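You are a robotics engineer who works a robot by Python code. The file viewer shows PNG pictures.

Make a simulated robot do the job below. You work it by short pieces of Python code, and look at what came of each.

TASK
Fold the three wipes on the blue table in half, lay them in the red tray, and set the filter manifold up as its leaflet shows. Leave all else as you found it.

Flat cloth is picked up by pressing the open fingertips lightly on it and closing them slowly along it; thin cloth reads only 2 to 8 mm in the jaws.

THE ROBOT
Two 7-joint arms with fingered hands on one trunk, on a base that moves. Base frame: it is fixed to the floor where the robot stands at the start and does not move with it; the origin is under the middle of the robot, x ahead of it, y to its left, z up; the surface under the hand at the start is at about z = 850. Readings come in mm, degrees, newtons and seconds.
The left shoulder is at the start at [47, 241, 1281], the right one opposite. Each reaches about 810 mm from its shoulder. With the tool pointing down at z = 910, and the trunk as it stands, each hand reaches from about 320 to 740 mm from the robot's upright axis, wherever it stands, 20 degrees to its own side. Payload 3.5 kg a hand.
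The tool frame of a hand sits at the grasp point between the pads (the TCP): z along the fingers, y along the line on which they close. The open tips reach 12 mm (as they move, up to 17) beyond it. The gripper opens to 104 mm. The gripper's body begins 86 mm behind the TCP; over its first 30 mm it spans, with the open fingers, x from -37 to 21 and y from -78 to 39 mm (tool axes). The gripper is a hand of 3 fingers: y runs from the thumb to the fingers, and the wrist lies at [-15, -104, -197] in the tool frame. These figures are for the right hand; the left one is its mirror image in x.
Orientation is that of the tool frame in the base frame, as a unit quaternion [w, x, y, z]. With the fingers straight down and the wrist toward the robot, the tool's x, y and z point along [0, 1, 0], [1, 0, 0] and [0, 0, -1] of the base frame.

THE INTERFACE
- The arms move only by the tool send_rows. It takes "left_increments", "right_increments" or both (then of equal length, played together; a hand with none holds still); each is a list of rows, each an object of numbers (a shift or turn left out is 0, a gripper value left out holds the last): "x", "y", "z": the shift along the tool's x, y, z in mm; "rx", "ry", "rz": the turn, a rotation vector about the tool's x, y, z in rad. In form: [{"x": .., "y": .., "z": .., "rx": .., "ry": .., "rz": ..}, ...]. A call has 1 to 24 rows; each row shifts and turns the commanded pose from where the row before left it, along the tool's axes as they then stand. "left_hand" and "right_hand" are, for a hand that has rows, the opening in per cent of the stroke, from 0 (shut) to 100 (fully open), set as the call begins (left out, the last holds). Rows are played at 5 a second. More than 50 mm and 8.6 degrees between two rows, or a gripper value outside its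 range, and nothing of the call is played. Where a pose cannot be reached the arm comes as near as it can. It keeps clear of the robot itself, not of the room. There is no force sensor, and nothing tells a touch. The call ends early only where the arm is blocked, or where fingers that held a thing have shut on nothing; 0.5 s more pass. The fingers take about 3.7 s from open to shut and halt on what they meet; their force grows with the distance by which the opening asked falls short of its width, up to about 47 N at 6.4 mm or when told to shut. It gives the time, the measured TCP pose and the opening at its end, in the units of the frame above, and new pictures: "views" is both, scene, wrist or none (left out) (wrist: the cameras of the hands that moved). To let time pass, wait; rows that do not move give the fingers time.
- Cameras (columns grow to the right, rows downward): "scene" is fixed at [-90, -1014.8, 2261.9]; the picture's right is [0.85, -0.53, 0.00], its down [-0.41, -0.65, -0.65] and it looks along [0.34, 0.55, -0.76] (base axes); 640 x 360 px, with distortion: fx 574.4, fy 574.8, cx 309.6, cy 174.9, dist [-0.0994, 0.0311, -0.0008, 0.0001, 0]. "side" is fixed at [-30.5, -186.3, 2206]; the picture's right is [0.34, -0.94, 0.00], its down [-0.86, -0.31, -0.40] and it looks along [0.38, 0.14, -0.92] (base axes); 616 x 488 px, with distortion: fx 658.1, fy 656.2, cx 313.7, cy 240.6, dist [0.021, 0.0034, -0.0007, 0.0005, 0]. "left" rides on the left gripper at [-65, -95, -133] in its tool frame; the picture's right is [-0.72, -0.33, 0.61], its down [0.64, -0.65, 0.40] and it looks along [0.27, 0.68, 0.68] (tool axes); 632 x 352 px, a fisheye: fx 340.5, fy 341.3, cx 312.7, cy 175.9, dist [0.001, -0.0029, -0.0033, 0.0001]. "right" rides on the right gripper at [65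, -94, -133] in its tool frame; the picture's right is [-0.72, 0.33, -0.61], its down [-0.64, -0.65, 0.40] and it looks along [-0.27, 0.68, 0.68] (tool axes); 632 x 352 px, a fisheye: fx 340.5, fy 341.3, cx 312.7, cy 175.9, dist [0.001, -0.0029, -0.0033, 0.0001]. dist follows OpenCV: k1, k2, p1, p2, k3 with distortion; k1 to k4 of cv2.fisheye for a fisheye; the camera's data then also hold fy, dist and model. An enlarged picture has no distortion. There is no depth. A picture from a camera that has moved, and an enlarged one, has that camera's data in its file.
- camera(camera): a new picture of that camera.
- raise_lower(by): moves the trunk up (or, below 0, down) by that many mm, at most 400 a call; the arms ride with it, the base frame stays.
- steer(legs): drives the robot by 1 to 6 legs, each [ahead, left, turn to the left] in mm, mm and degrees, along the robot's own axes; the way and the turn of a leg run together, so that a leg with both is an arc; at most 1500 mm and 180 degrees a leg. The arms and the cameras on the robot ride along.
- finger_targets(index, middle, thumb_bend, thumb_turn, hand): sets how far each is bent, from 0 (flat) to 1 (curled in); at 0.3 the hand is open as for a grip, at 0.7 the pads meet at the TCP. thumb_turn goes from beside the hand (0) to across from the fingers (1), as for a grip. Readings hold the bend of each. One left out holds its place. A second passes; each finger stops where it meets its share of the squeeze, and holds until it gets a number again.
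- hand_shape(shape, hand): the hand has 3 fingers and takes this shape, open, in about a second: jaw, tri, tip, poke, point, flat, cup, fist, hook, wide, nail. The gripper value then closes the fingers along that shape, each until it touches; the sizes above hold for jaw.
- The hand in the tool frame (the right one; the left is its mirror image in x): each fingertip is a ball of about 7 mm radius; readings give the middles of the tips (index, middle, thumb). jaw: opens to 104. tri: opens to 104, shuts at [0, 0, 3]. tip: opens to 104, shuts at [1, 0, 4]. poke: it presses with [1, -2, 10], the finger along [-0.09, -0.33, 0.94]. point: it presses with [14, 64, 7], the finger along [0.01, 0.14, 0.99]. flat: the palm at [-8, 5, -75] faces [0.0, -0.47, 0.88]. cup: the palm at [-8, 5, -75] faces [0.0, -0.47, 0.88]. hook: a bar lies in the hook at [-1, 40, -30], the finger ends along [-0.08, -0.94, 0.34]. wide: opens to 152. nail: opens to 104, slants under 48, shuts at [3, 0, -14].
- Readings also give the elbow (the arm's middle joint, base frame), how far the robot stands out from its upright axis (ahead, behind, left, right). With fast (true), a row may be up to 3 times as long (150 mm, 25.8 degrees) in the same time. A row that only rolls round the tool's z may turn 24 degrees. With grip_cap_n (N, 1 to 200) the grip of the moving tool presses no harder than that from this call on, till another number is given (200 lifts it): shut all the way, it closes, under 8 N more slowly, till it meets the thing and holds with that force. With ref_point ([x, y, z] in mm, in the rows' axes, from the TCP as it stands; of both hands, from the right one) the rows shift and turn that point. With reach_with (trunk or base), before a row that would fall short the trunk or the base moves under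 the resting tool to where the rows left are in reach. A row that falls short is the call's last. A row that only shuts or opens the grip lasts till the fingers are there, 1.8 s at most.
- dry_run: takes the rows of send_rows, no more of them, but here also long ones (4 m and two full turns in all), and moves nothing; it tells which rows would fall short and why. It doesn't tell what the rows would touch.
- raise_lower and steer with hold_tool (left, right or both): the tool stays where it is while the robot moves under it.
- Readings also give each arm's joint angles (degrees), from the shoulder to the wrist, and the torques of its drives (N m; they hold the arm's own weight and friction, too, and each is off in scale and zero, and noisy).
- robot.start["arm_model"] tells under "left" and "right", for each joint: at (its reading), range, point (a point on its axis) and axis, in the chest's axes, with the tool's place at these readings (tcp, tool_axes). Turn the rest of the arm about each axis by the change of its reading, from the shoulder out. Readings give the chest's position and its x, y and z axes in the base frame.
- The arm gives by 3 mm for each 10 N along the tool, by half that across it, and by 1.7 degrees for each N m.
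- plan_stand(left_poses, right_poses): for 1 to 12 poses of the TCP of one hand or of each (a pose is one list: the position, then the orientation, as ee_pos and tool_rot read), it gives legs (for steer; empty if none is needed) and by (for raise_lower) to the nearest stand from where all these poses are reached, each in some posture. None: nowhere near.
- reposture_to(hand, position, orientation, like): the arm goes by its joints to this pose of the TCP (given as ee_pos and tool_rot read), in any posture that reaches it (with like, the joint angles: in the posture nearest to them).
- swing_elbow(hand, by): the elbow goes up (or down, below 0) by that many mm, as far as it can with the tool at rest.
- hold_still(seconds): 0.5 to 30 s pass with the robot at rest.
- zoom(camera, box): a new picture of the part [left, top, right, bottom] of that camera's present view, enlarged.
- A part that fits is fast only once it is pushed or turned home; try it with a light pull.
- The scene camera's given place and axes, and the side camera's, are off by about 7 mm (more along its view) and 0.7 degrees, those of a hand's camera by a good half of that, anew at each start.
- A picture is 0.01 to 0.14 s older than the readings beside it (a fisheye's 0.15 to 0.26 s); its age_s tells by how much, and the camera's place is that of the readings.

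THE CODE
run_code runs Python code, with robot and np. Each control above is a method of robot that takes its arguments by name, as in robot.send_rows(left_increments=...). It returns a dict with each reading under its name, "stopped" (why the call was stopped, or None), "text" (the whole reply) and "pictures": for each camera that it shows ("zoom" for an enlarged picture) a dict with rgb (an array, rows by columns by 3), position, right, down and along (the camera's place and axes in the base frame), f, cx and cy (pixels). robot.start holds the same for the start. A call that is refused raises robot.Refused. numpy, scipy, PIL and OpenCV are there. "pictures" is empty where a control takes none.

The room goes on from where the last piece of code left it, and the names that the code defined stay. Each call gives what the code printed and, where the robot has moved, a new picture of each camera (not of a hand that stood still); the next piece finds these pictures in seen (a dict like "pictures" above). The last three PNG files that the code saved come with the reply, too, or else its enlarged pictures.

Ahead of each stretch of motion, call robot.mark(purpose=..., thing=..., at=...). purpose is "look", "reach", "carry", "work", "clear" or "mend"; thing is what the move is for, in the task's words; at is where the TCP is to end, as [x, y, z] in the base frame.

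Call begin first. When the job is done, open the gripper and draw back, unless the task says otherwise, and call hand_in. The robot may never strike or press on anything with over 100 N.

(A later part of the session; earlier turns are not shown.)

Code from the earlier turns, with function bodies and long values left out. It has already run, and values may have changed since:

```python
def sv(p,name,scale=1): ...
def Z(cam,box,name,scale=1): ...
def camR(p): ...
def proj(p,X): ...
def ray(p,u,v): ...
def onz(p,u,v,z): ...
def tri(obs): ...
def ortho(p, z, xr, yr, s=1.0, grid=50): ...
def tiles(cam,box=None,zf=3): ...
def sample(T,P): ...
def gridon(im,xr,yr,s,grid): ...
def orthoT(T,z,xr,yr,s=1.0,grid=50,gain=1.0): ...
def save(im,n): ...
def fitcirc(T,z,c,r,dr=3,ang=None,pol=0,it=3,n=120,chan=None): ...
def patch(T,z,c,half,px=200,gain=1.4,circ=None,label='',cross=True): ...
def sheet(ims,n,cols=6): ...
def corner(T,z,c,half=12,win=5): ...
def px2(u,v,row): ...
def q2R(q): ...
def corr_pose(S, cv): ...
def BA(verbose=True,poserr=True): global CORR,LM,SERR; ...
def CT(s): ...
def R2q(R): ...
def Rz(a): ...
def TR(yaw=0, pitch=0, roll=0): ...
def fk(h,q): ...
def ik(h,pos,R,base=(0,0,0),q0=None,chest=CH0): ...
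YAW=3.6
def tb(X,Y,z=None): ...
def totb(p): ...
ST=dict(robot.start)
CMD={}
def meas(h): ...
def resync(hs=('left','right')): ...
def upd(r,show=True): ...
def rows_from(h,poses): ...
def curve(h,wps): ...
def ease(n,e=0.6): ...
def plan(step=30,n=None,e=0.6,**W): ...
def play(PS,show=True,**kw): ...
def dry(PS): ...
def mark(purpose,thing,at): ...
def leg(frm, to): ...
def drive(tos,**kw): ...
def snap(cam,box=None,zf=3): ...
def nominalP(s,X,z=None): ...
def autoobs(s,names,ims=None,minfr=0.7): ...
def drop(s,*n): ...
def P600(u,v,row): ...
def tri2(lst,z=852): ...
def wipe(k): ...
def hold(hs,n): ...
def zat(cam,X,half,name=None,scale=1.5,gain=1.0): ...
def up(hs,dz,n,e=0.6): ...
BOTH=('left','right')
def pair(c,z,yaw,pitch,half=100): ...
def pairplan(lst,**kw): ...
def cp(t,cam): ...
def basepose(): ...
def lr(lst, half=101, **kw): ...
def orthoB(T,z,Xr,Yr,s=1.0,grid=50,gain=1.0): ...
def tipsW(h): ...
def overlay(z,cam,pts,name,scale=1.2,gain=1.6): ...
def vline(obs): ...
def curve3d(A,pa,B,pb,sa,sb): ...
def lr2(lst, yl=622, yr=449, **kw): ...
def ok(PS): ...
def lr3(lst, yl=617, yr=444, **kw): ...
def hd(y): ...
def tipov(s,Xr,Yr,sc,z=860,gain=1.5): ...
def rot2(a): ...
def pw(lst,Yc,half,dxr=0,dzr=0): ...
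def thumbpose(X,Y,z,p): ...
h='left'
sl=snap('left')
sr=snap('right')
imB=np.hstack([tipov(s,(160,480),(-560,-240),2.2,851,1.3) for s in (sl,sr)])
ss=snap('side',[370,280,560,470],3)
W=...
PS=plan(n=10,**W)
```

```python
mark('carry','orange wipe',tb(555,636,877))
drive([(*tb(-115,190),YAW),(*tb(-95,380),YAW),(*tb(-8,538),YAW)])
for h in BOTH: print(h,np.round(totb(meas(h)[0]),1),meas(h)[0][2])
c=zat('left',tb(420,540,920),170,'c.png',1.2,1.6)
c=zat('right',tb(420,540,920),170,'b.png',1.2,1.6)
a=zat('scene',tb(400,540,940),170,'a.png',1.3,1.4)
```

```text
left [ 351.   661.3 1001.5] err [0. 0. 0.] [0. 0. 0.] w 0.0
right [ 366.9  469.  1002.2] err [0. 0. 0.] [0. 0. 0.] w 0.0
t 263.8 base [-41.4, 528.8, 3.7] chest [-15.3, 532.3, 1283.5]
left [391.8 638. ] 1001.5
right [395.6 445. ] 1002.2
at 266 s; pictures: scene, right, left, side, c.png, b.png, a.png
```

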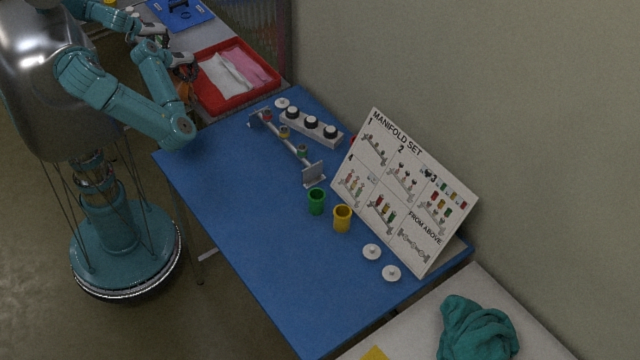

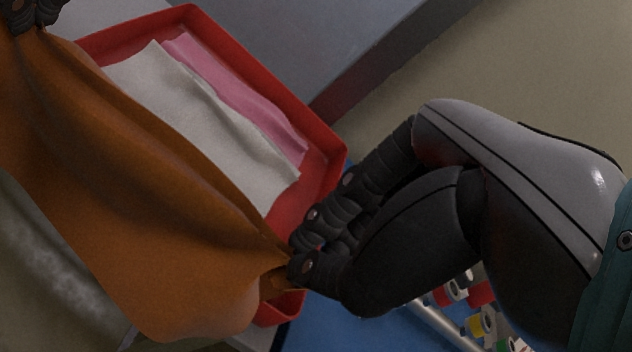

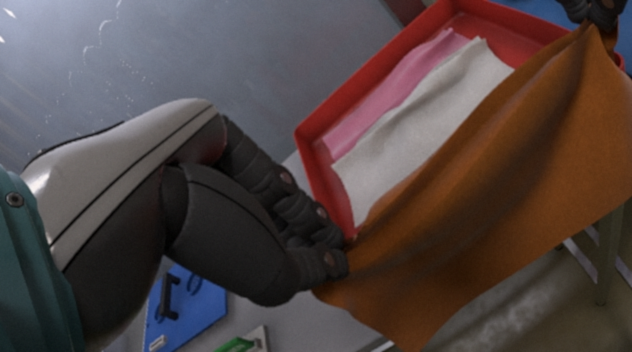

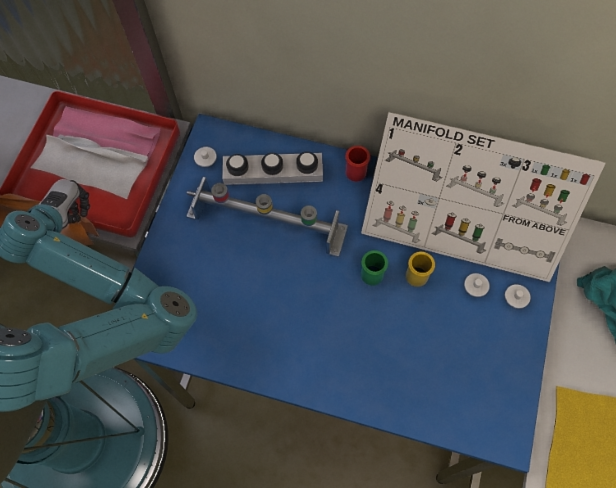

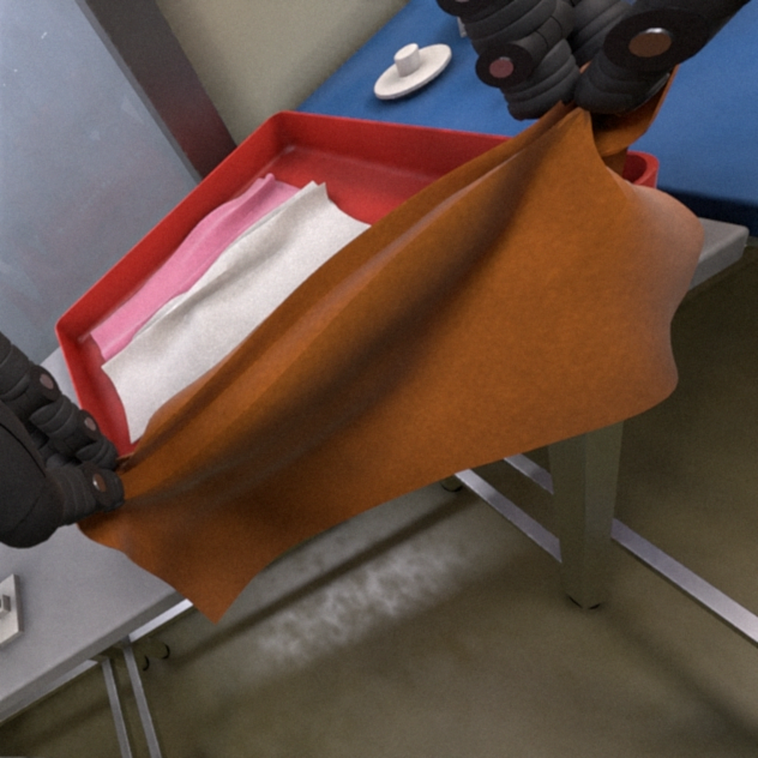

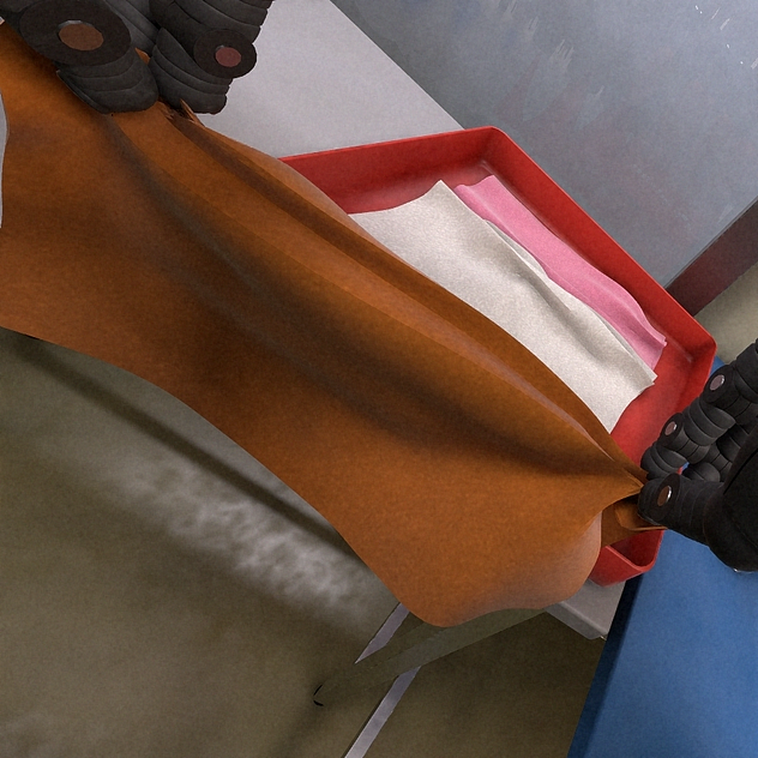

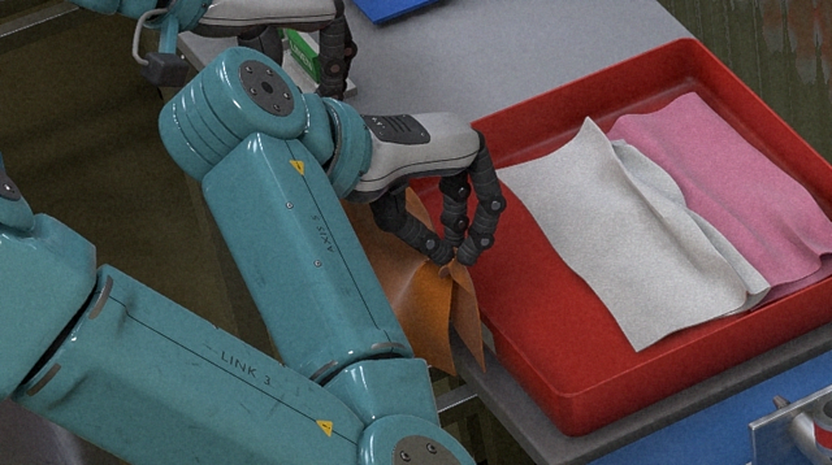

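```python
W=pw([(400,970,9),(445,942,8),(510,916,7),(556,897,5),(572,879,5)],540,97,dxr=0)
mark('carry','orange wipe',W['left'][-1][0])
PS=plan(n=16,**W)
if ok(PS): play(PS)
sl=snap('left'); sr=snap('right')
imB=np.hstack([tipov(s,(400,690),(380,700),2.2,860,1.5) for s in (sl,sr)])
save(imB,'a.png')
c=zat('side',tb(540,540,860),170,'c.png',1.3,1.4)
a=zat('scene',tb(530,500,880),150,'b.png',1.3,1.4)
```

```text
every row is in reach
left fingertips at the last pose, as now bent (base frame): [[528.0, 664.0, 877.0], [527.0, 680.0, 877.0], [515.0, 669.0, 876.0]]
right fingertips at the last pose, as now bent (base frame): [[540.0, 484.0, 876.0], [541.0, 467.0, 875.0], [528.0, 477.0, 875.0]]
left [530.4 670.7 879.4] err [-0.5 -1.   0.4] [ 0. -0. -0.] w 0.0
right [543.  478.1 879.2] err [-0.1  0.1  0.2] [-0.1  0.1 -0. ] w 0.0
t 270.1 base [-41.1, 529.3, 3.7] chest [-15.5, 532.2, 1283.5]
at 270 s; pictures: scene, right, left, side, a.png, c.png, b.png
```

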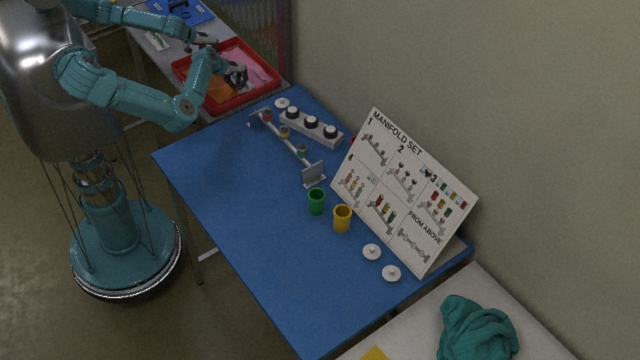

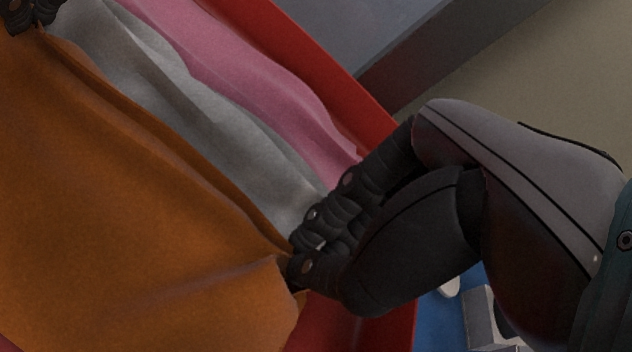

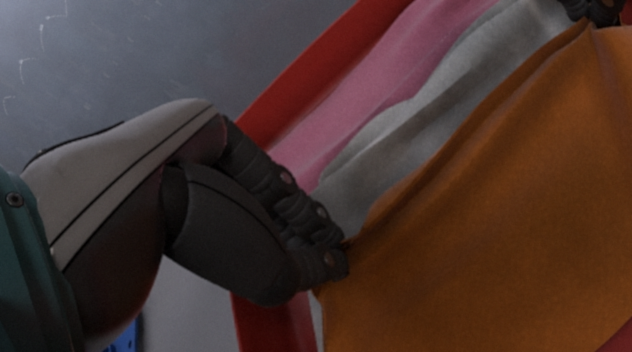

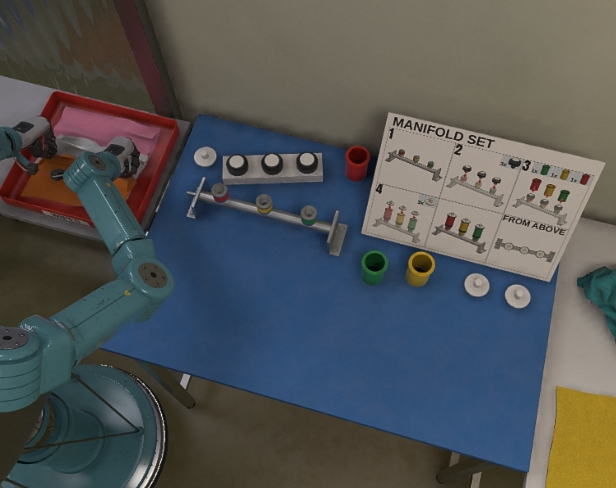

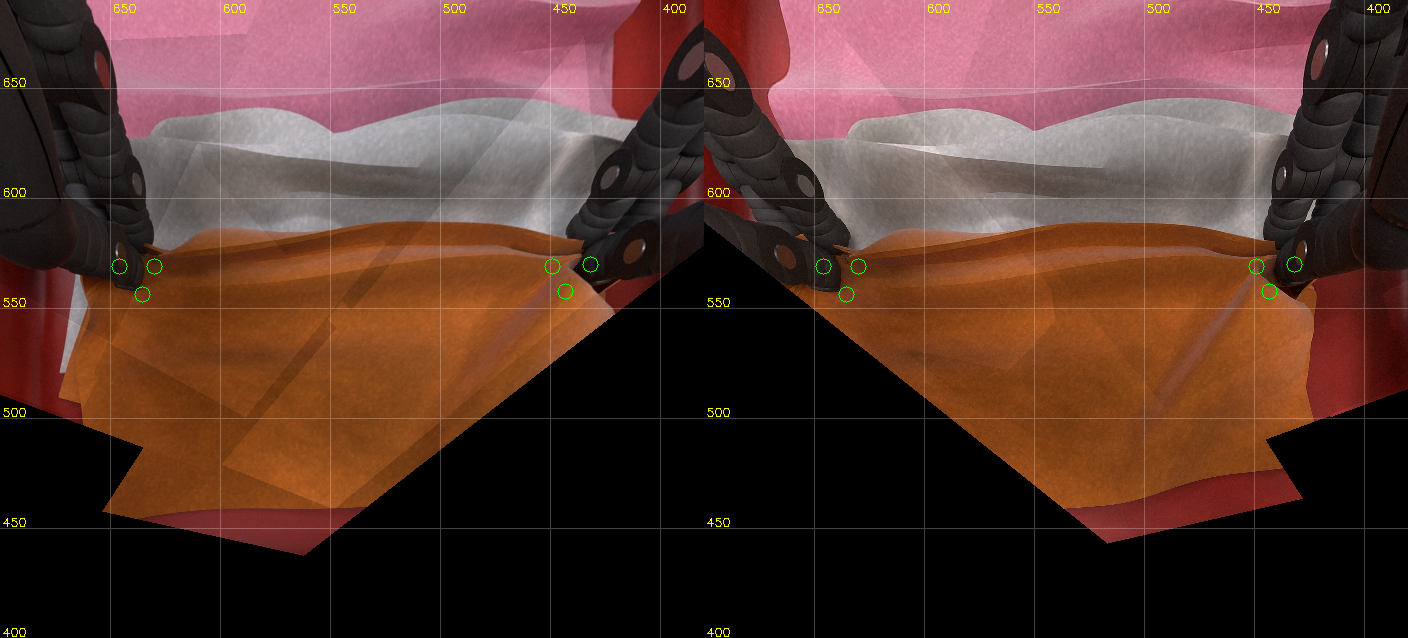

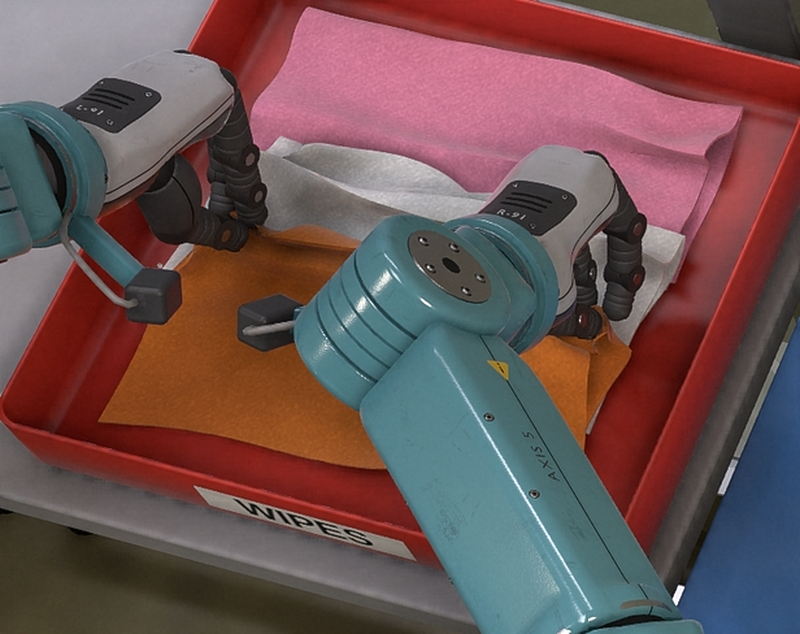

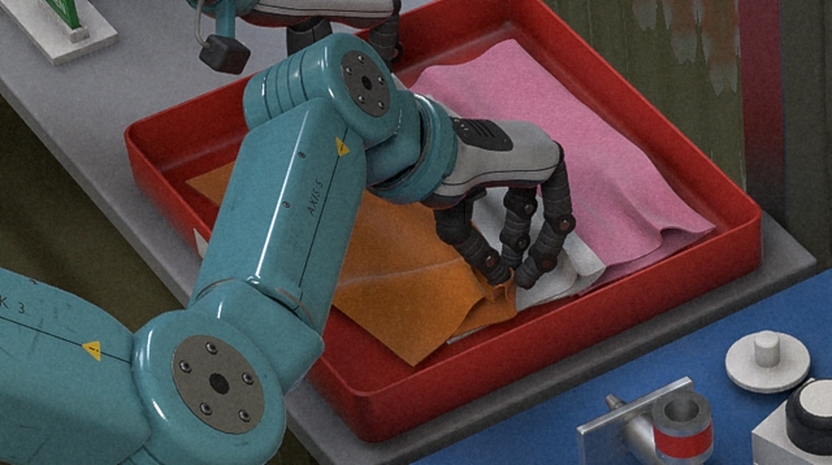

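```python
mark('clear','orange wipe',tb(580,637,905))
PS=plan(n=5,e=0.3,**pw([(577,882,5),(582,886,5)],540,97))
if ok(PS): play(PS,left_hand=28,right_hand=28,show=False)
PS=plan(n=4,**pw([(582,900,4),(565,918,3)],540,97))
if ok(PS): play(PS)
sl=snap('left'); sr=snap('right')
imB=np.hstack([tipov(s,(420,680),(380,700),2.2,862,1.7) for s in (sl,sr)])
save(imB,'a.png')
c=zat('side',tb(540,540,860),170,'c.png',1.3,1.5)
a=zat('scene',tb(540,450,870),90,'b.png',1.3,1.5)
```

```text
every row is in reach
left fingertips at the last pose, as now bent (base frame): [[538.0, 665.0, 884.0], [537.0, 681.0, 884.0], [525.0, 669.0, 883.0]]
right fingertips at the last pose, as now bent (base frame): [[549.0, 484.0, 883.0], [551.0, 467.0, 882.0], [538.0, 477.0, 882.0]]
every row is in reach
left fingertips at the last pose, as now bent (base frame): [[546.0, 666.0, 915.0], [545.0, 683.0, 915.0], [500.0, 669.0, 914.0]]
right fingertips at the last pose, as now bent (base frame): [[557.0, 485.0, 915.0], [559.0, 468.0, 915.0], [513.0, 476.0, 913.0]]
left [523.2 670.2 917.7] err [-0.7 -1.  -0.3] [-0.2 -0.  -0.1] w 30.0
right [535.9 477.9 917.7] err [-0.2  0.3 -0.3] [0.1 0.  0.1] w 29.7
t 272.8 base [-41.1, 529.3, 3.7] chest [-15.3, 532.1, 1283.3]
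at 273 s; pictures: scene, right, left, side, a.png, c.png, b.png
```

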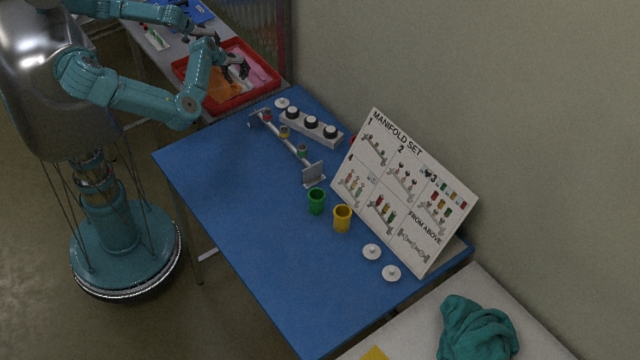

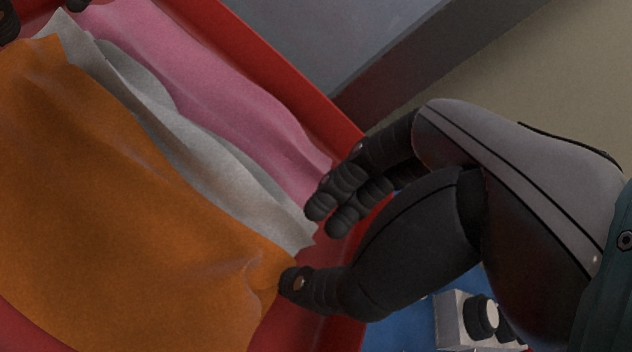

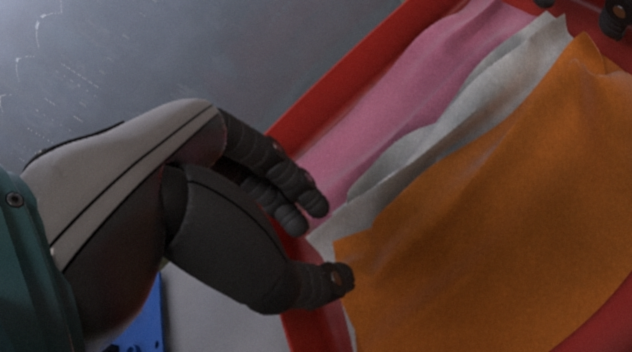

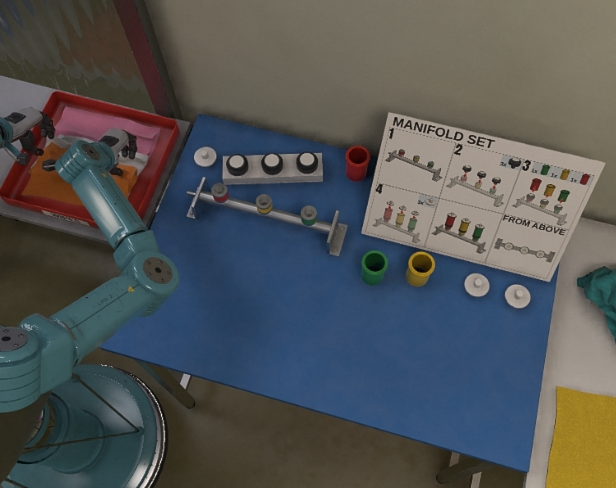

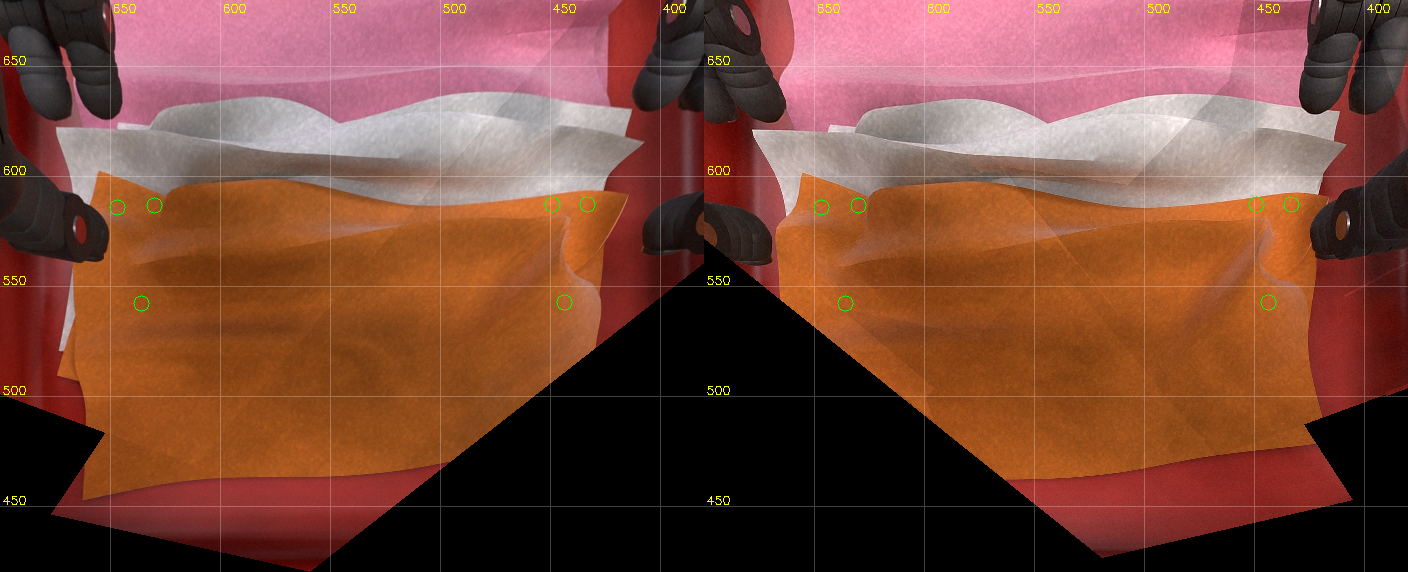

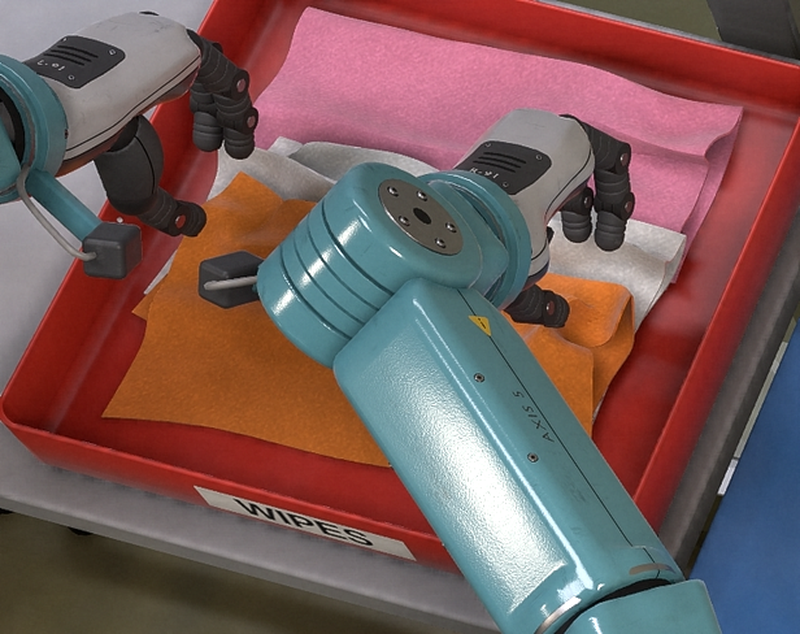

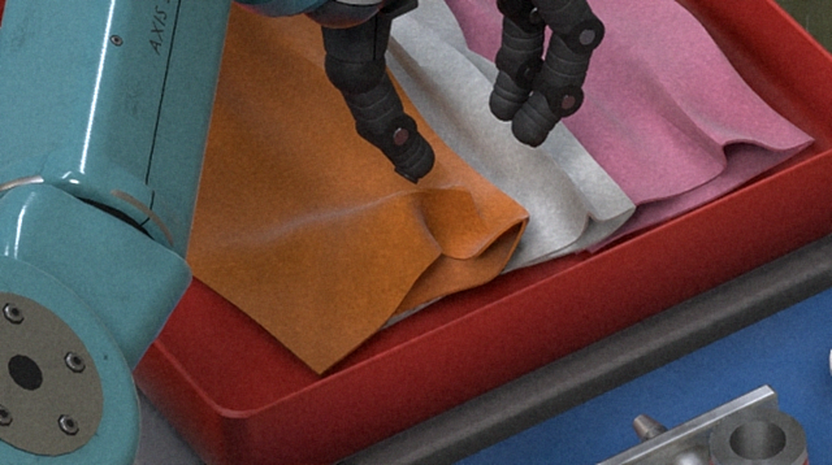

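```python
th=np.array([-0.4,-44,2.7])
mark('mend','orange wipe',thumbpose(503,628,862,6.3)[0])
PS=plan(n=8,left=[thumbpose(480,630,905,6),thumbpose(468,628,880,6.3)],right=[(tb(520,445,940),TR(YAW,3))])
if ok(PS): play(PS,left_hand=70)
h='left';print(h,[np.round(totb(t),1) for t in tipsW(h)], [round(float(t[2]),1) for t in tipsW(h)],ST['left_fingertips'])
sl=snap('left'); sr=snap('right')
imB=np.hstack([tipov(s,(420,680),(380,700),2.2,860,1.7) for s in (sl,sr)])
save(imB,'a.png')
c=zat('left',tb(510,600,860),110,'c.png',1.2,1.9)
```

```text
every row is in reach
left fingertips at the last pose, as now bent (base frame): [[493.0, 654.0, 886.0], [492.0, 671.0, 886.0], [448.0, 657.0, 882.0]]
right fingertips at the last pose, as now bent (base frame): [[512.0, 484.0, 937.0], [514.0, 467.0, 937.0], [468.0, 475.0, 936.0]]
left [469.9 658.1 887.3] err [-1.1 -1.2 -0.2] [-0.1  0.  -0.1] w 72.3
right [490.4 476.5 939.4] err [-0.6 -0.3 -0.6] [ 0.2  0.  -0.1] w 29.7
t 275.1 base [-41.1, 529.3, 3.7] chest [-15.3, 532.2, 1282.8]
left [array([554.3, 621.4]), array([555. , 637.9]), array([467.1, 627.3])] [887.3, 888.2, 879.8] [[-5.8, 43.8, 4.8], [10.7, 44.5, 3.9], [-0.1, -43.8, 2.8]]
at 275 s; pictures: scene, right, left, side, a.png, c.png
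```

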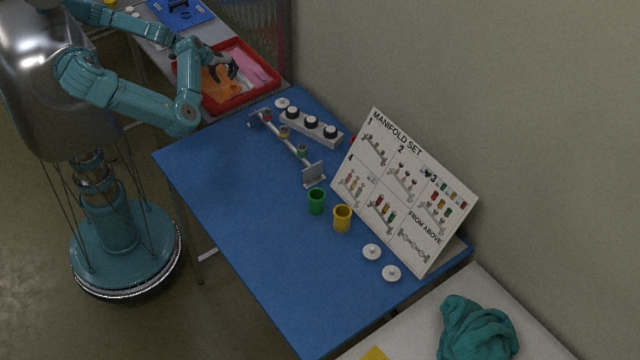

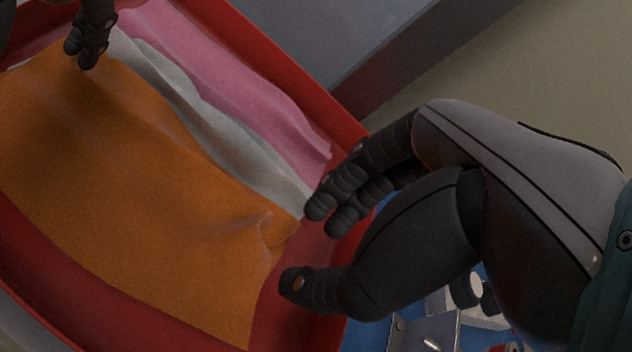

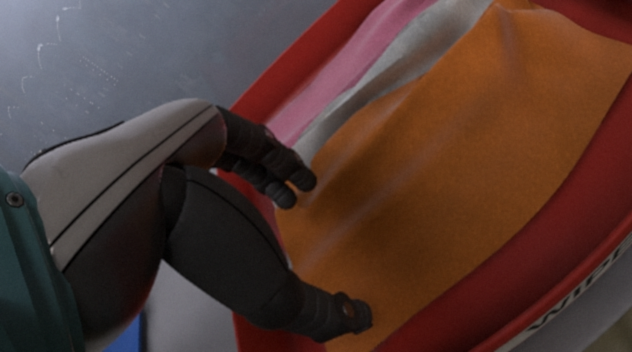

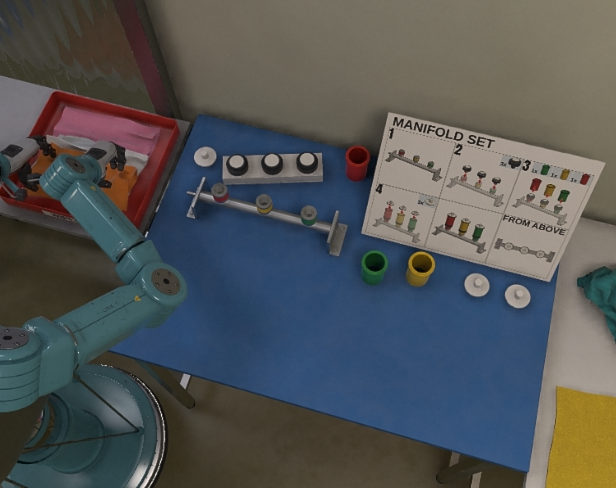

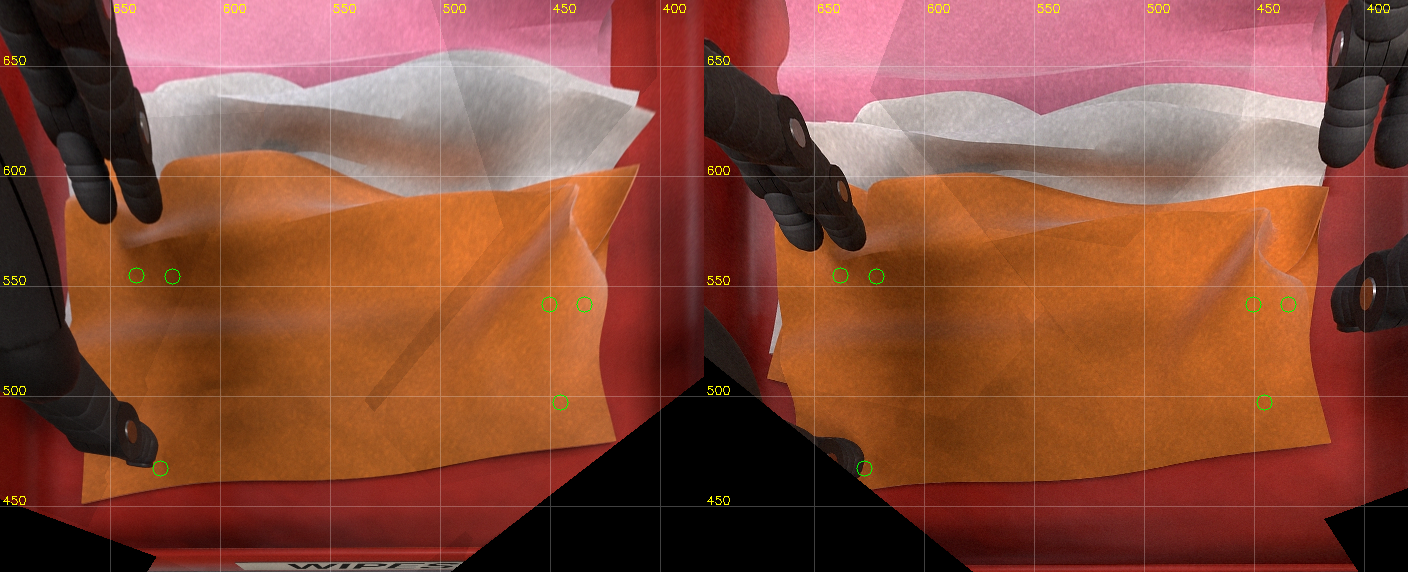

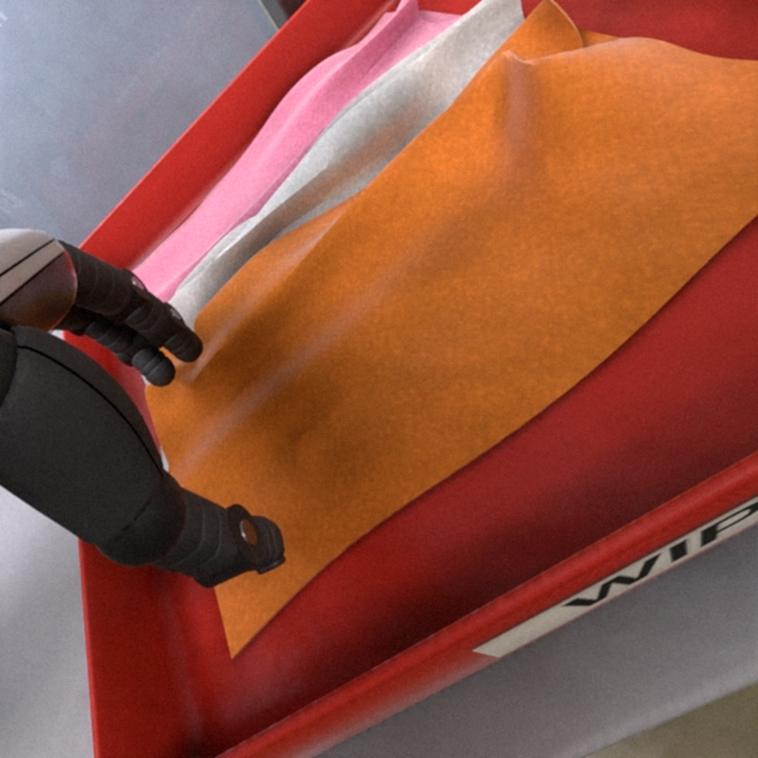

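```python
PS=plan(n=3,left=[thumbpose(468,628,862.5,7)])
if ok(PS): play(PS)
h='left';print(h,[np.round(totb(t),1) for t in tipsW(h)], [round(float(t[2]),1) for t in tipsW(h)])
PS=plan(n=7,e=0.3,left=[thumbpose(504,628,862.5,7)])
if ok(PS): play(PS)
h='left';print(h,[np.round(totb(t),1) for t in tipsW(h)], [round(float(t[2]),1) for t in tipsW(h)])
sl=snap('left'); sr=snap('right')
imB=np.hstack([tipov(s,(420,680),(380,700),2.2,860,1.7) for s in (sl,sr)])
save(imB,'a.png')
c=zat('side',tb(540,560,860),150,'c.png',1.3,1.5)
```

```text
every row is in reach
left fingertips at the last pose, as now bent (base frame): [[514.0, 655.0, 872.0], [513.0, 672.0, 872.0], [427.0, 655.0, 862.0]]
left [470.1 657.9 871.8] err [-0.8 -1.4  1.3] [ 0.   0.1 -0.1] w 72.6
right [490.5 476.7 939.7] err [-0.5 -0.1 -0.3] [0.1 0.  0.1] w 29.7
t 275.9 base [-41.1, 529.3, 3.7] chest [-15.4, 532.1, 1282.8]
left [array([554.5, 621.2]), array([555.1, 637.7]), array([467.3, 627.1])] [872.3, 873.3, 863.8]
every row is in reach
left fingertips at the last pose, as now bent (base frame): [[550.0, 657.0, 872.0], [549.0, 674.0, 872.0], [463.0, 658.0, 863.0]]
left [506.1 660.1 871. ] err [-0.7 -1.4  0.5] [ 0.   0.1 -0.1] w 38.9
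right [490.5 476.6 939.5] err [-0.5 -0.2 -0.5] [0.1 0.  0.1] w 29.7
t 277.8 base [-41.1, 529.3, 3.7] chest [-15.5, 532.1, 1283.6]
left [array([568.9, 621. ]), array([575.3, 638.3]), array([530.7, 625.8])] [870.9, 872.2, 868.3]
at 279 s; pictures: scene, left, side, a.png, c.png
```

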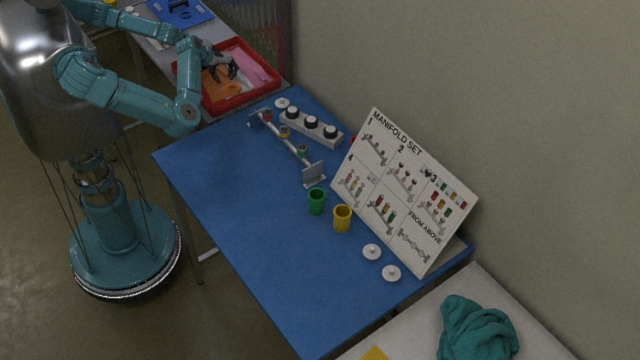

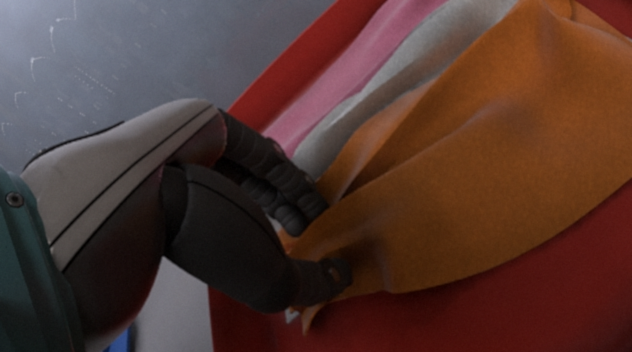

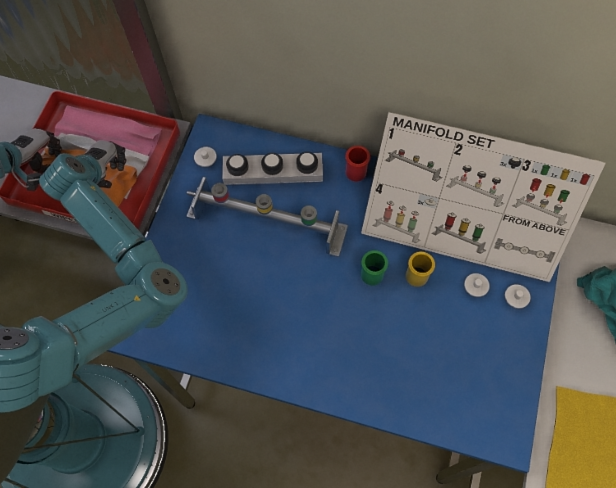

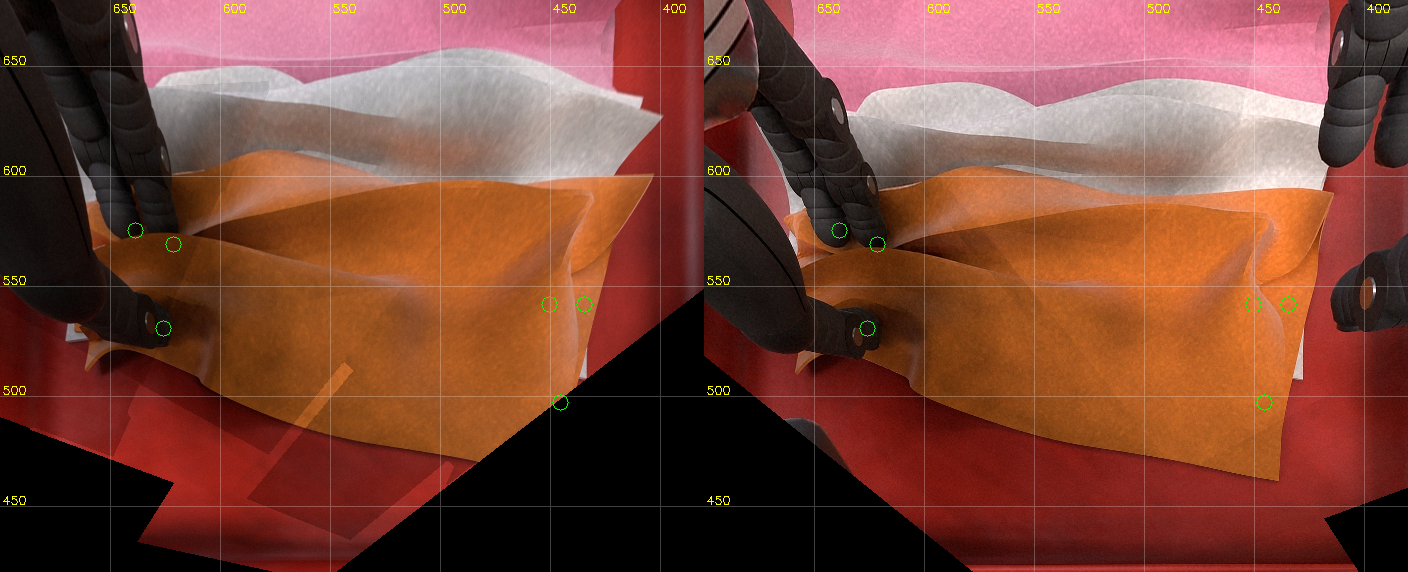

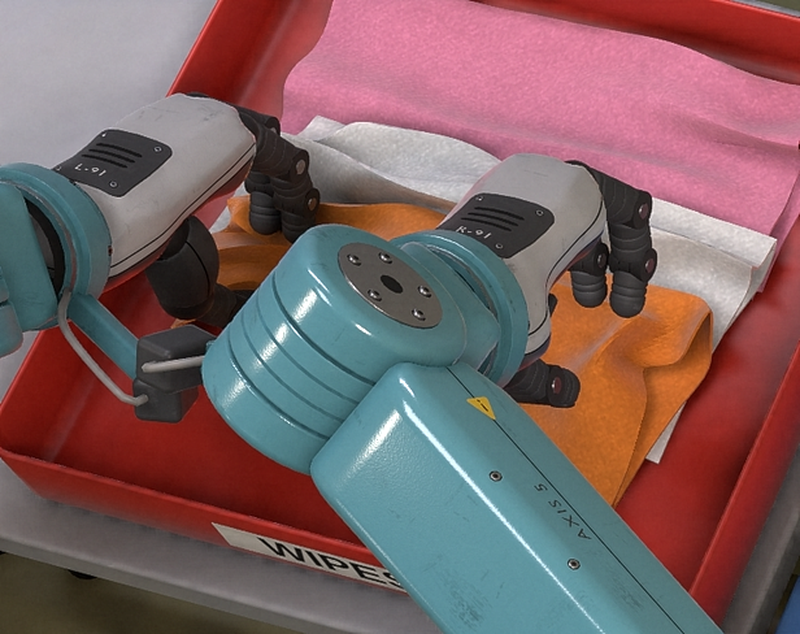

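```python
a=zat('left',tb(550,610,865),80,'a.png',1.2,2.0)
b=zat('right',tb(550,615,865),75,'b.png',1.3,1.9)
c=zat('scene',tb(530,480,865),100,'c.png',1.3,1.5)
```

```text
at 279 s; pictures: a.png, b.png, c.png
```

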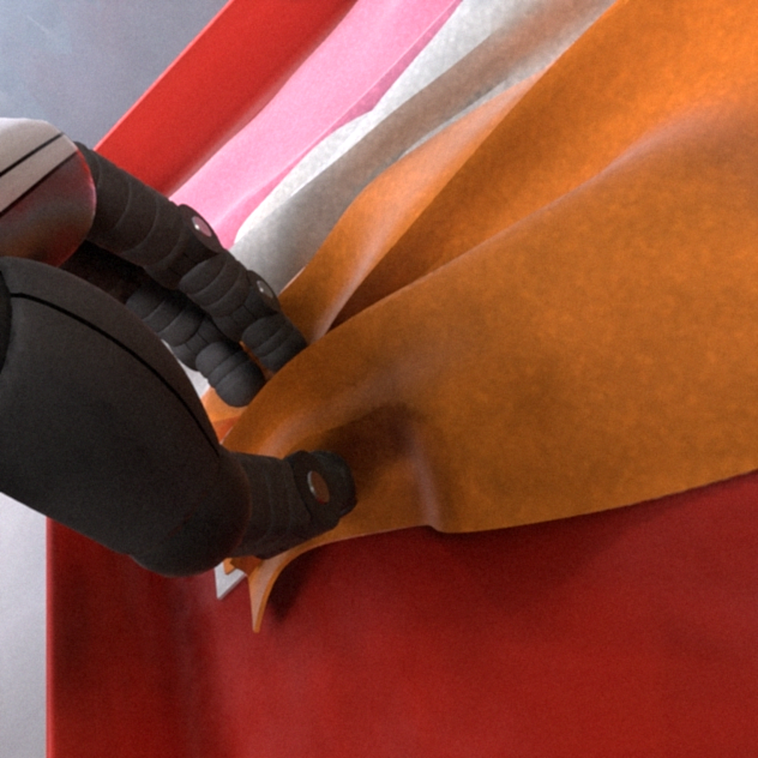

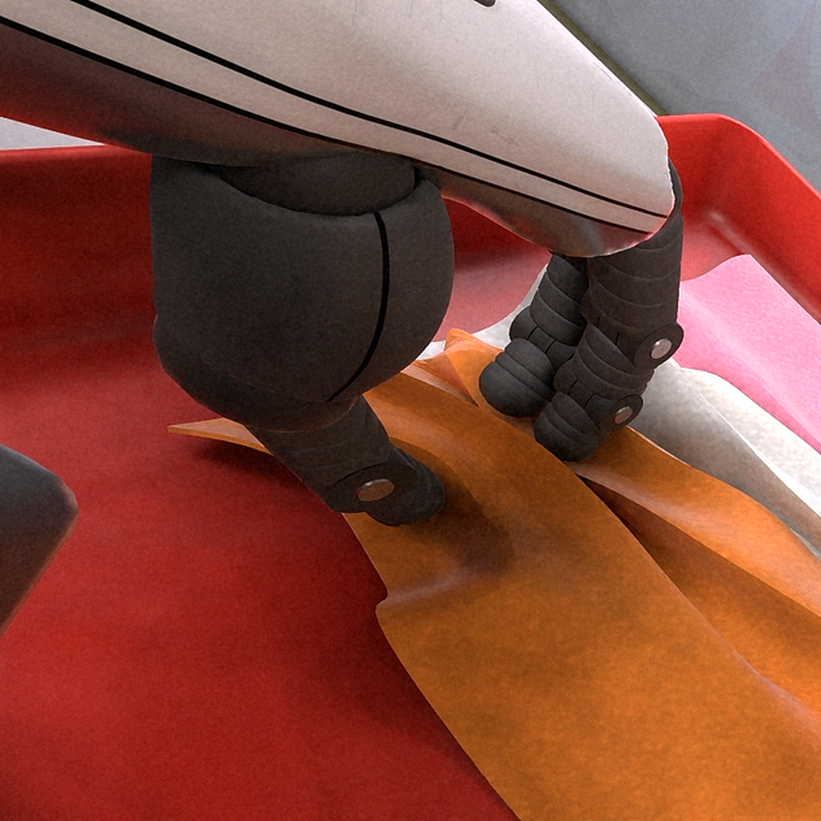

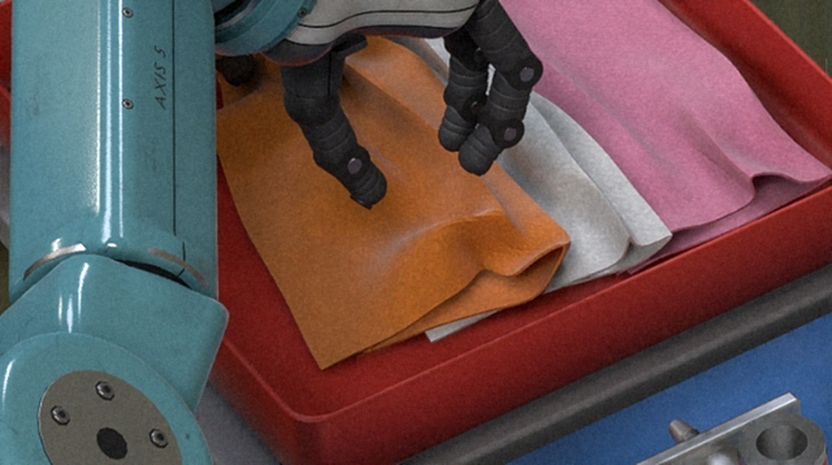

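```python
resync(('left',))
p,R=CMD['left']; print(np.round(totb(p),1),p[2])
mark('mend','orange wipe',p+[0,0,-2.2])
PS=plan(n=2,left=[(np.r_[p[:2],868.3],R)])
if ok(PS): play(PS)
h='left';print(h,[np.round(totb(t),1) for t in tipsW(h)], [round(float(t[2]),1) for t in tipsW(h)],ST['left_bend'])
r=robot.finger_targets(index=0.29,middle=0.29,hand='left'); ST.update(r)
print(r['left_bend'],r['left_gripper_width'],r['left_ee_pos'])
h='left';print(h,[np.round(totb(t),1) for t in tipsW(h)], [round(float(t[2]),1) for t in tipsW(h)])
sl=snap('left'); sr=snap('right')
imB=np.hstack([tipov(s,(420,680),(380,700),2.2,862,1.7) for s in (sl,sr)])
save(imB,'a.png')
b=zat('right',tb(565,600,865),90,'b.png',1.3,1.9)
```

```text
[546.5 627. ] 871.0
every row is in reach
left fingertips at the last pose, as now bent (base frame): [[527.0, 656.0, 867.0], [527.0, 673.0, 867.0], [485.0, 659.0, 863.0]]
left [506.5 660.2 870.1] err [0.4 0.1 1.8] [ 0.  -0.2 -0. ] w 28.1
right [490.3 476.6 939.7] err [-0.7 -0.2 -0.3] [0.1 0.  0.1] w 29.7
t 279.4 base [-41.1, 529.3, 3.7] chest [-15.8, 532.1, 1283.7]
left [array([566.6, 621.6]), array([567.3, 637.9]), array([527.1, 626. ])] [868.5, 869.0, 864.9] [0.6, 0.61, 0.59, 1.0]
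[0.35, 0.28, 0.6, 1.0] 59.1 [505.3, 660.5, 869.0]
left [array([599.4, 620.9]), array([608. , 637.9]), array([526.1, 627.6])] [871.2, 872.3, 864.4]
at 281 s; pictures: scene, left, side, a.png, b.png
```

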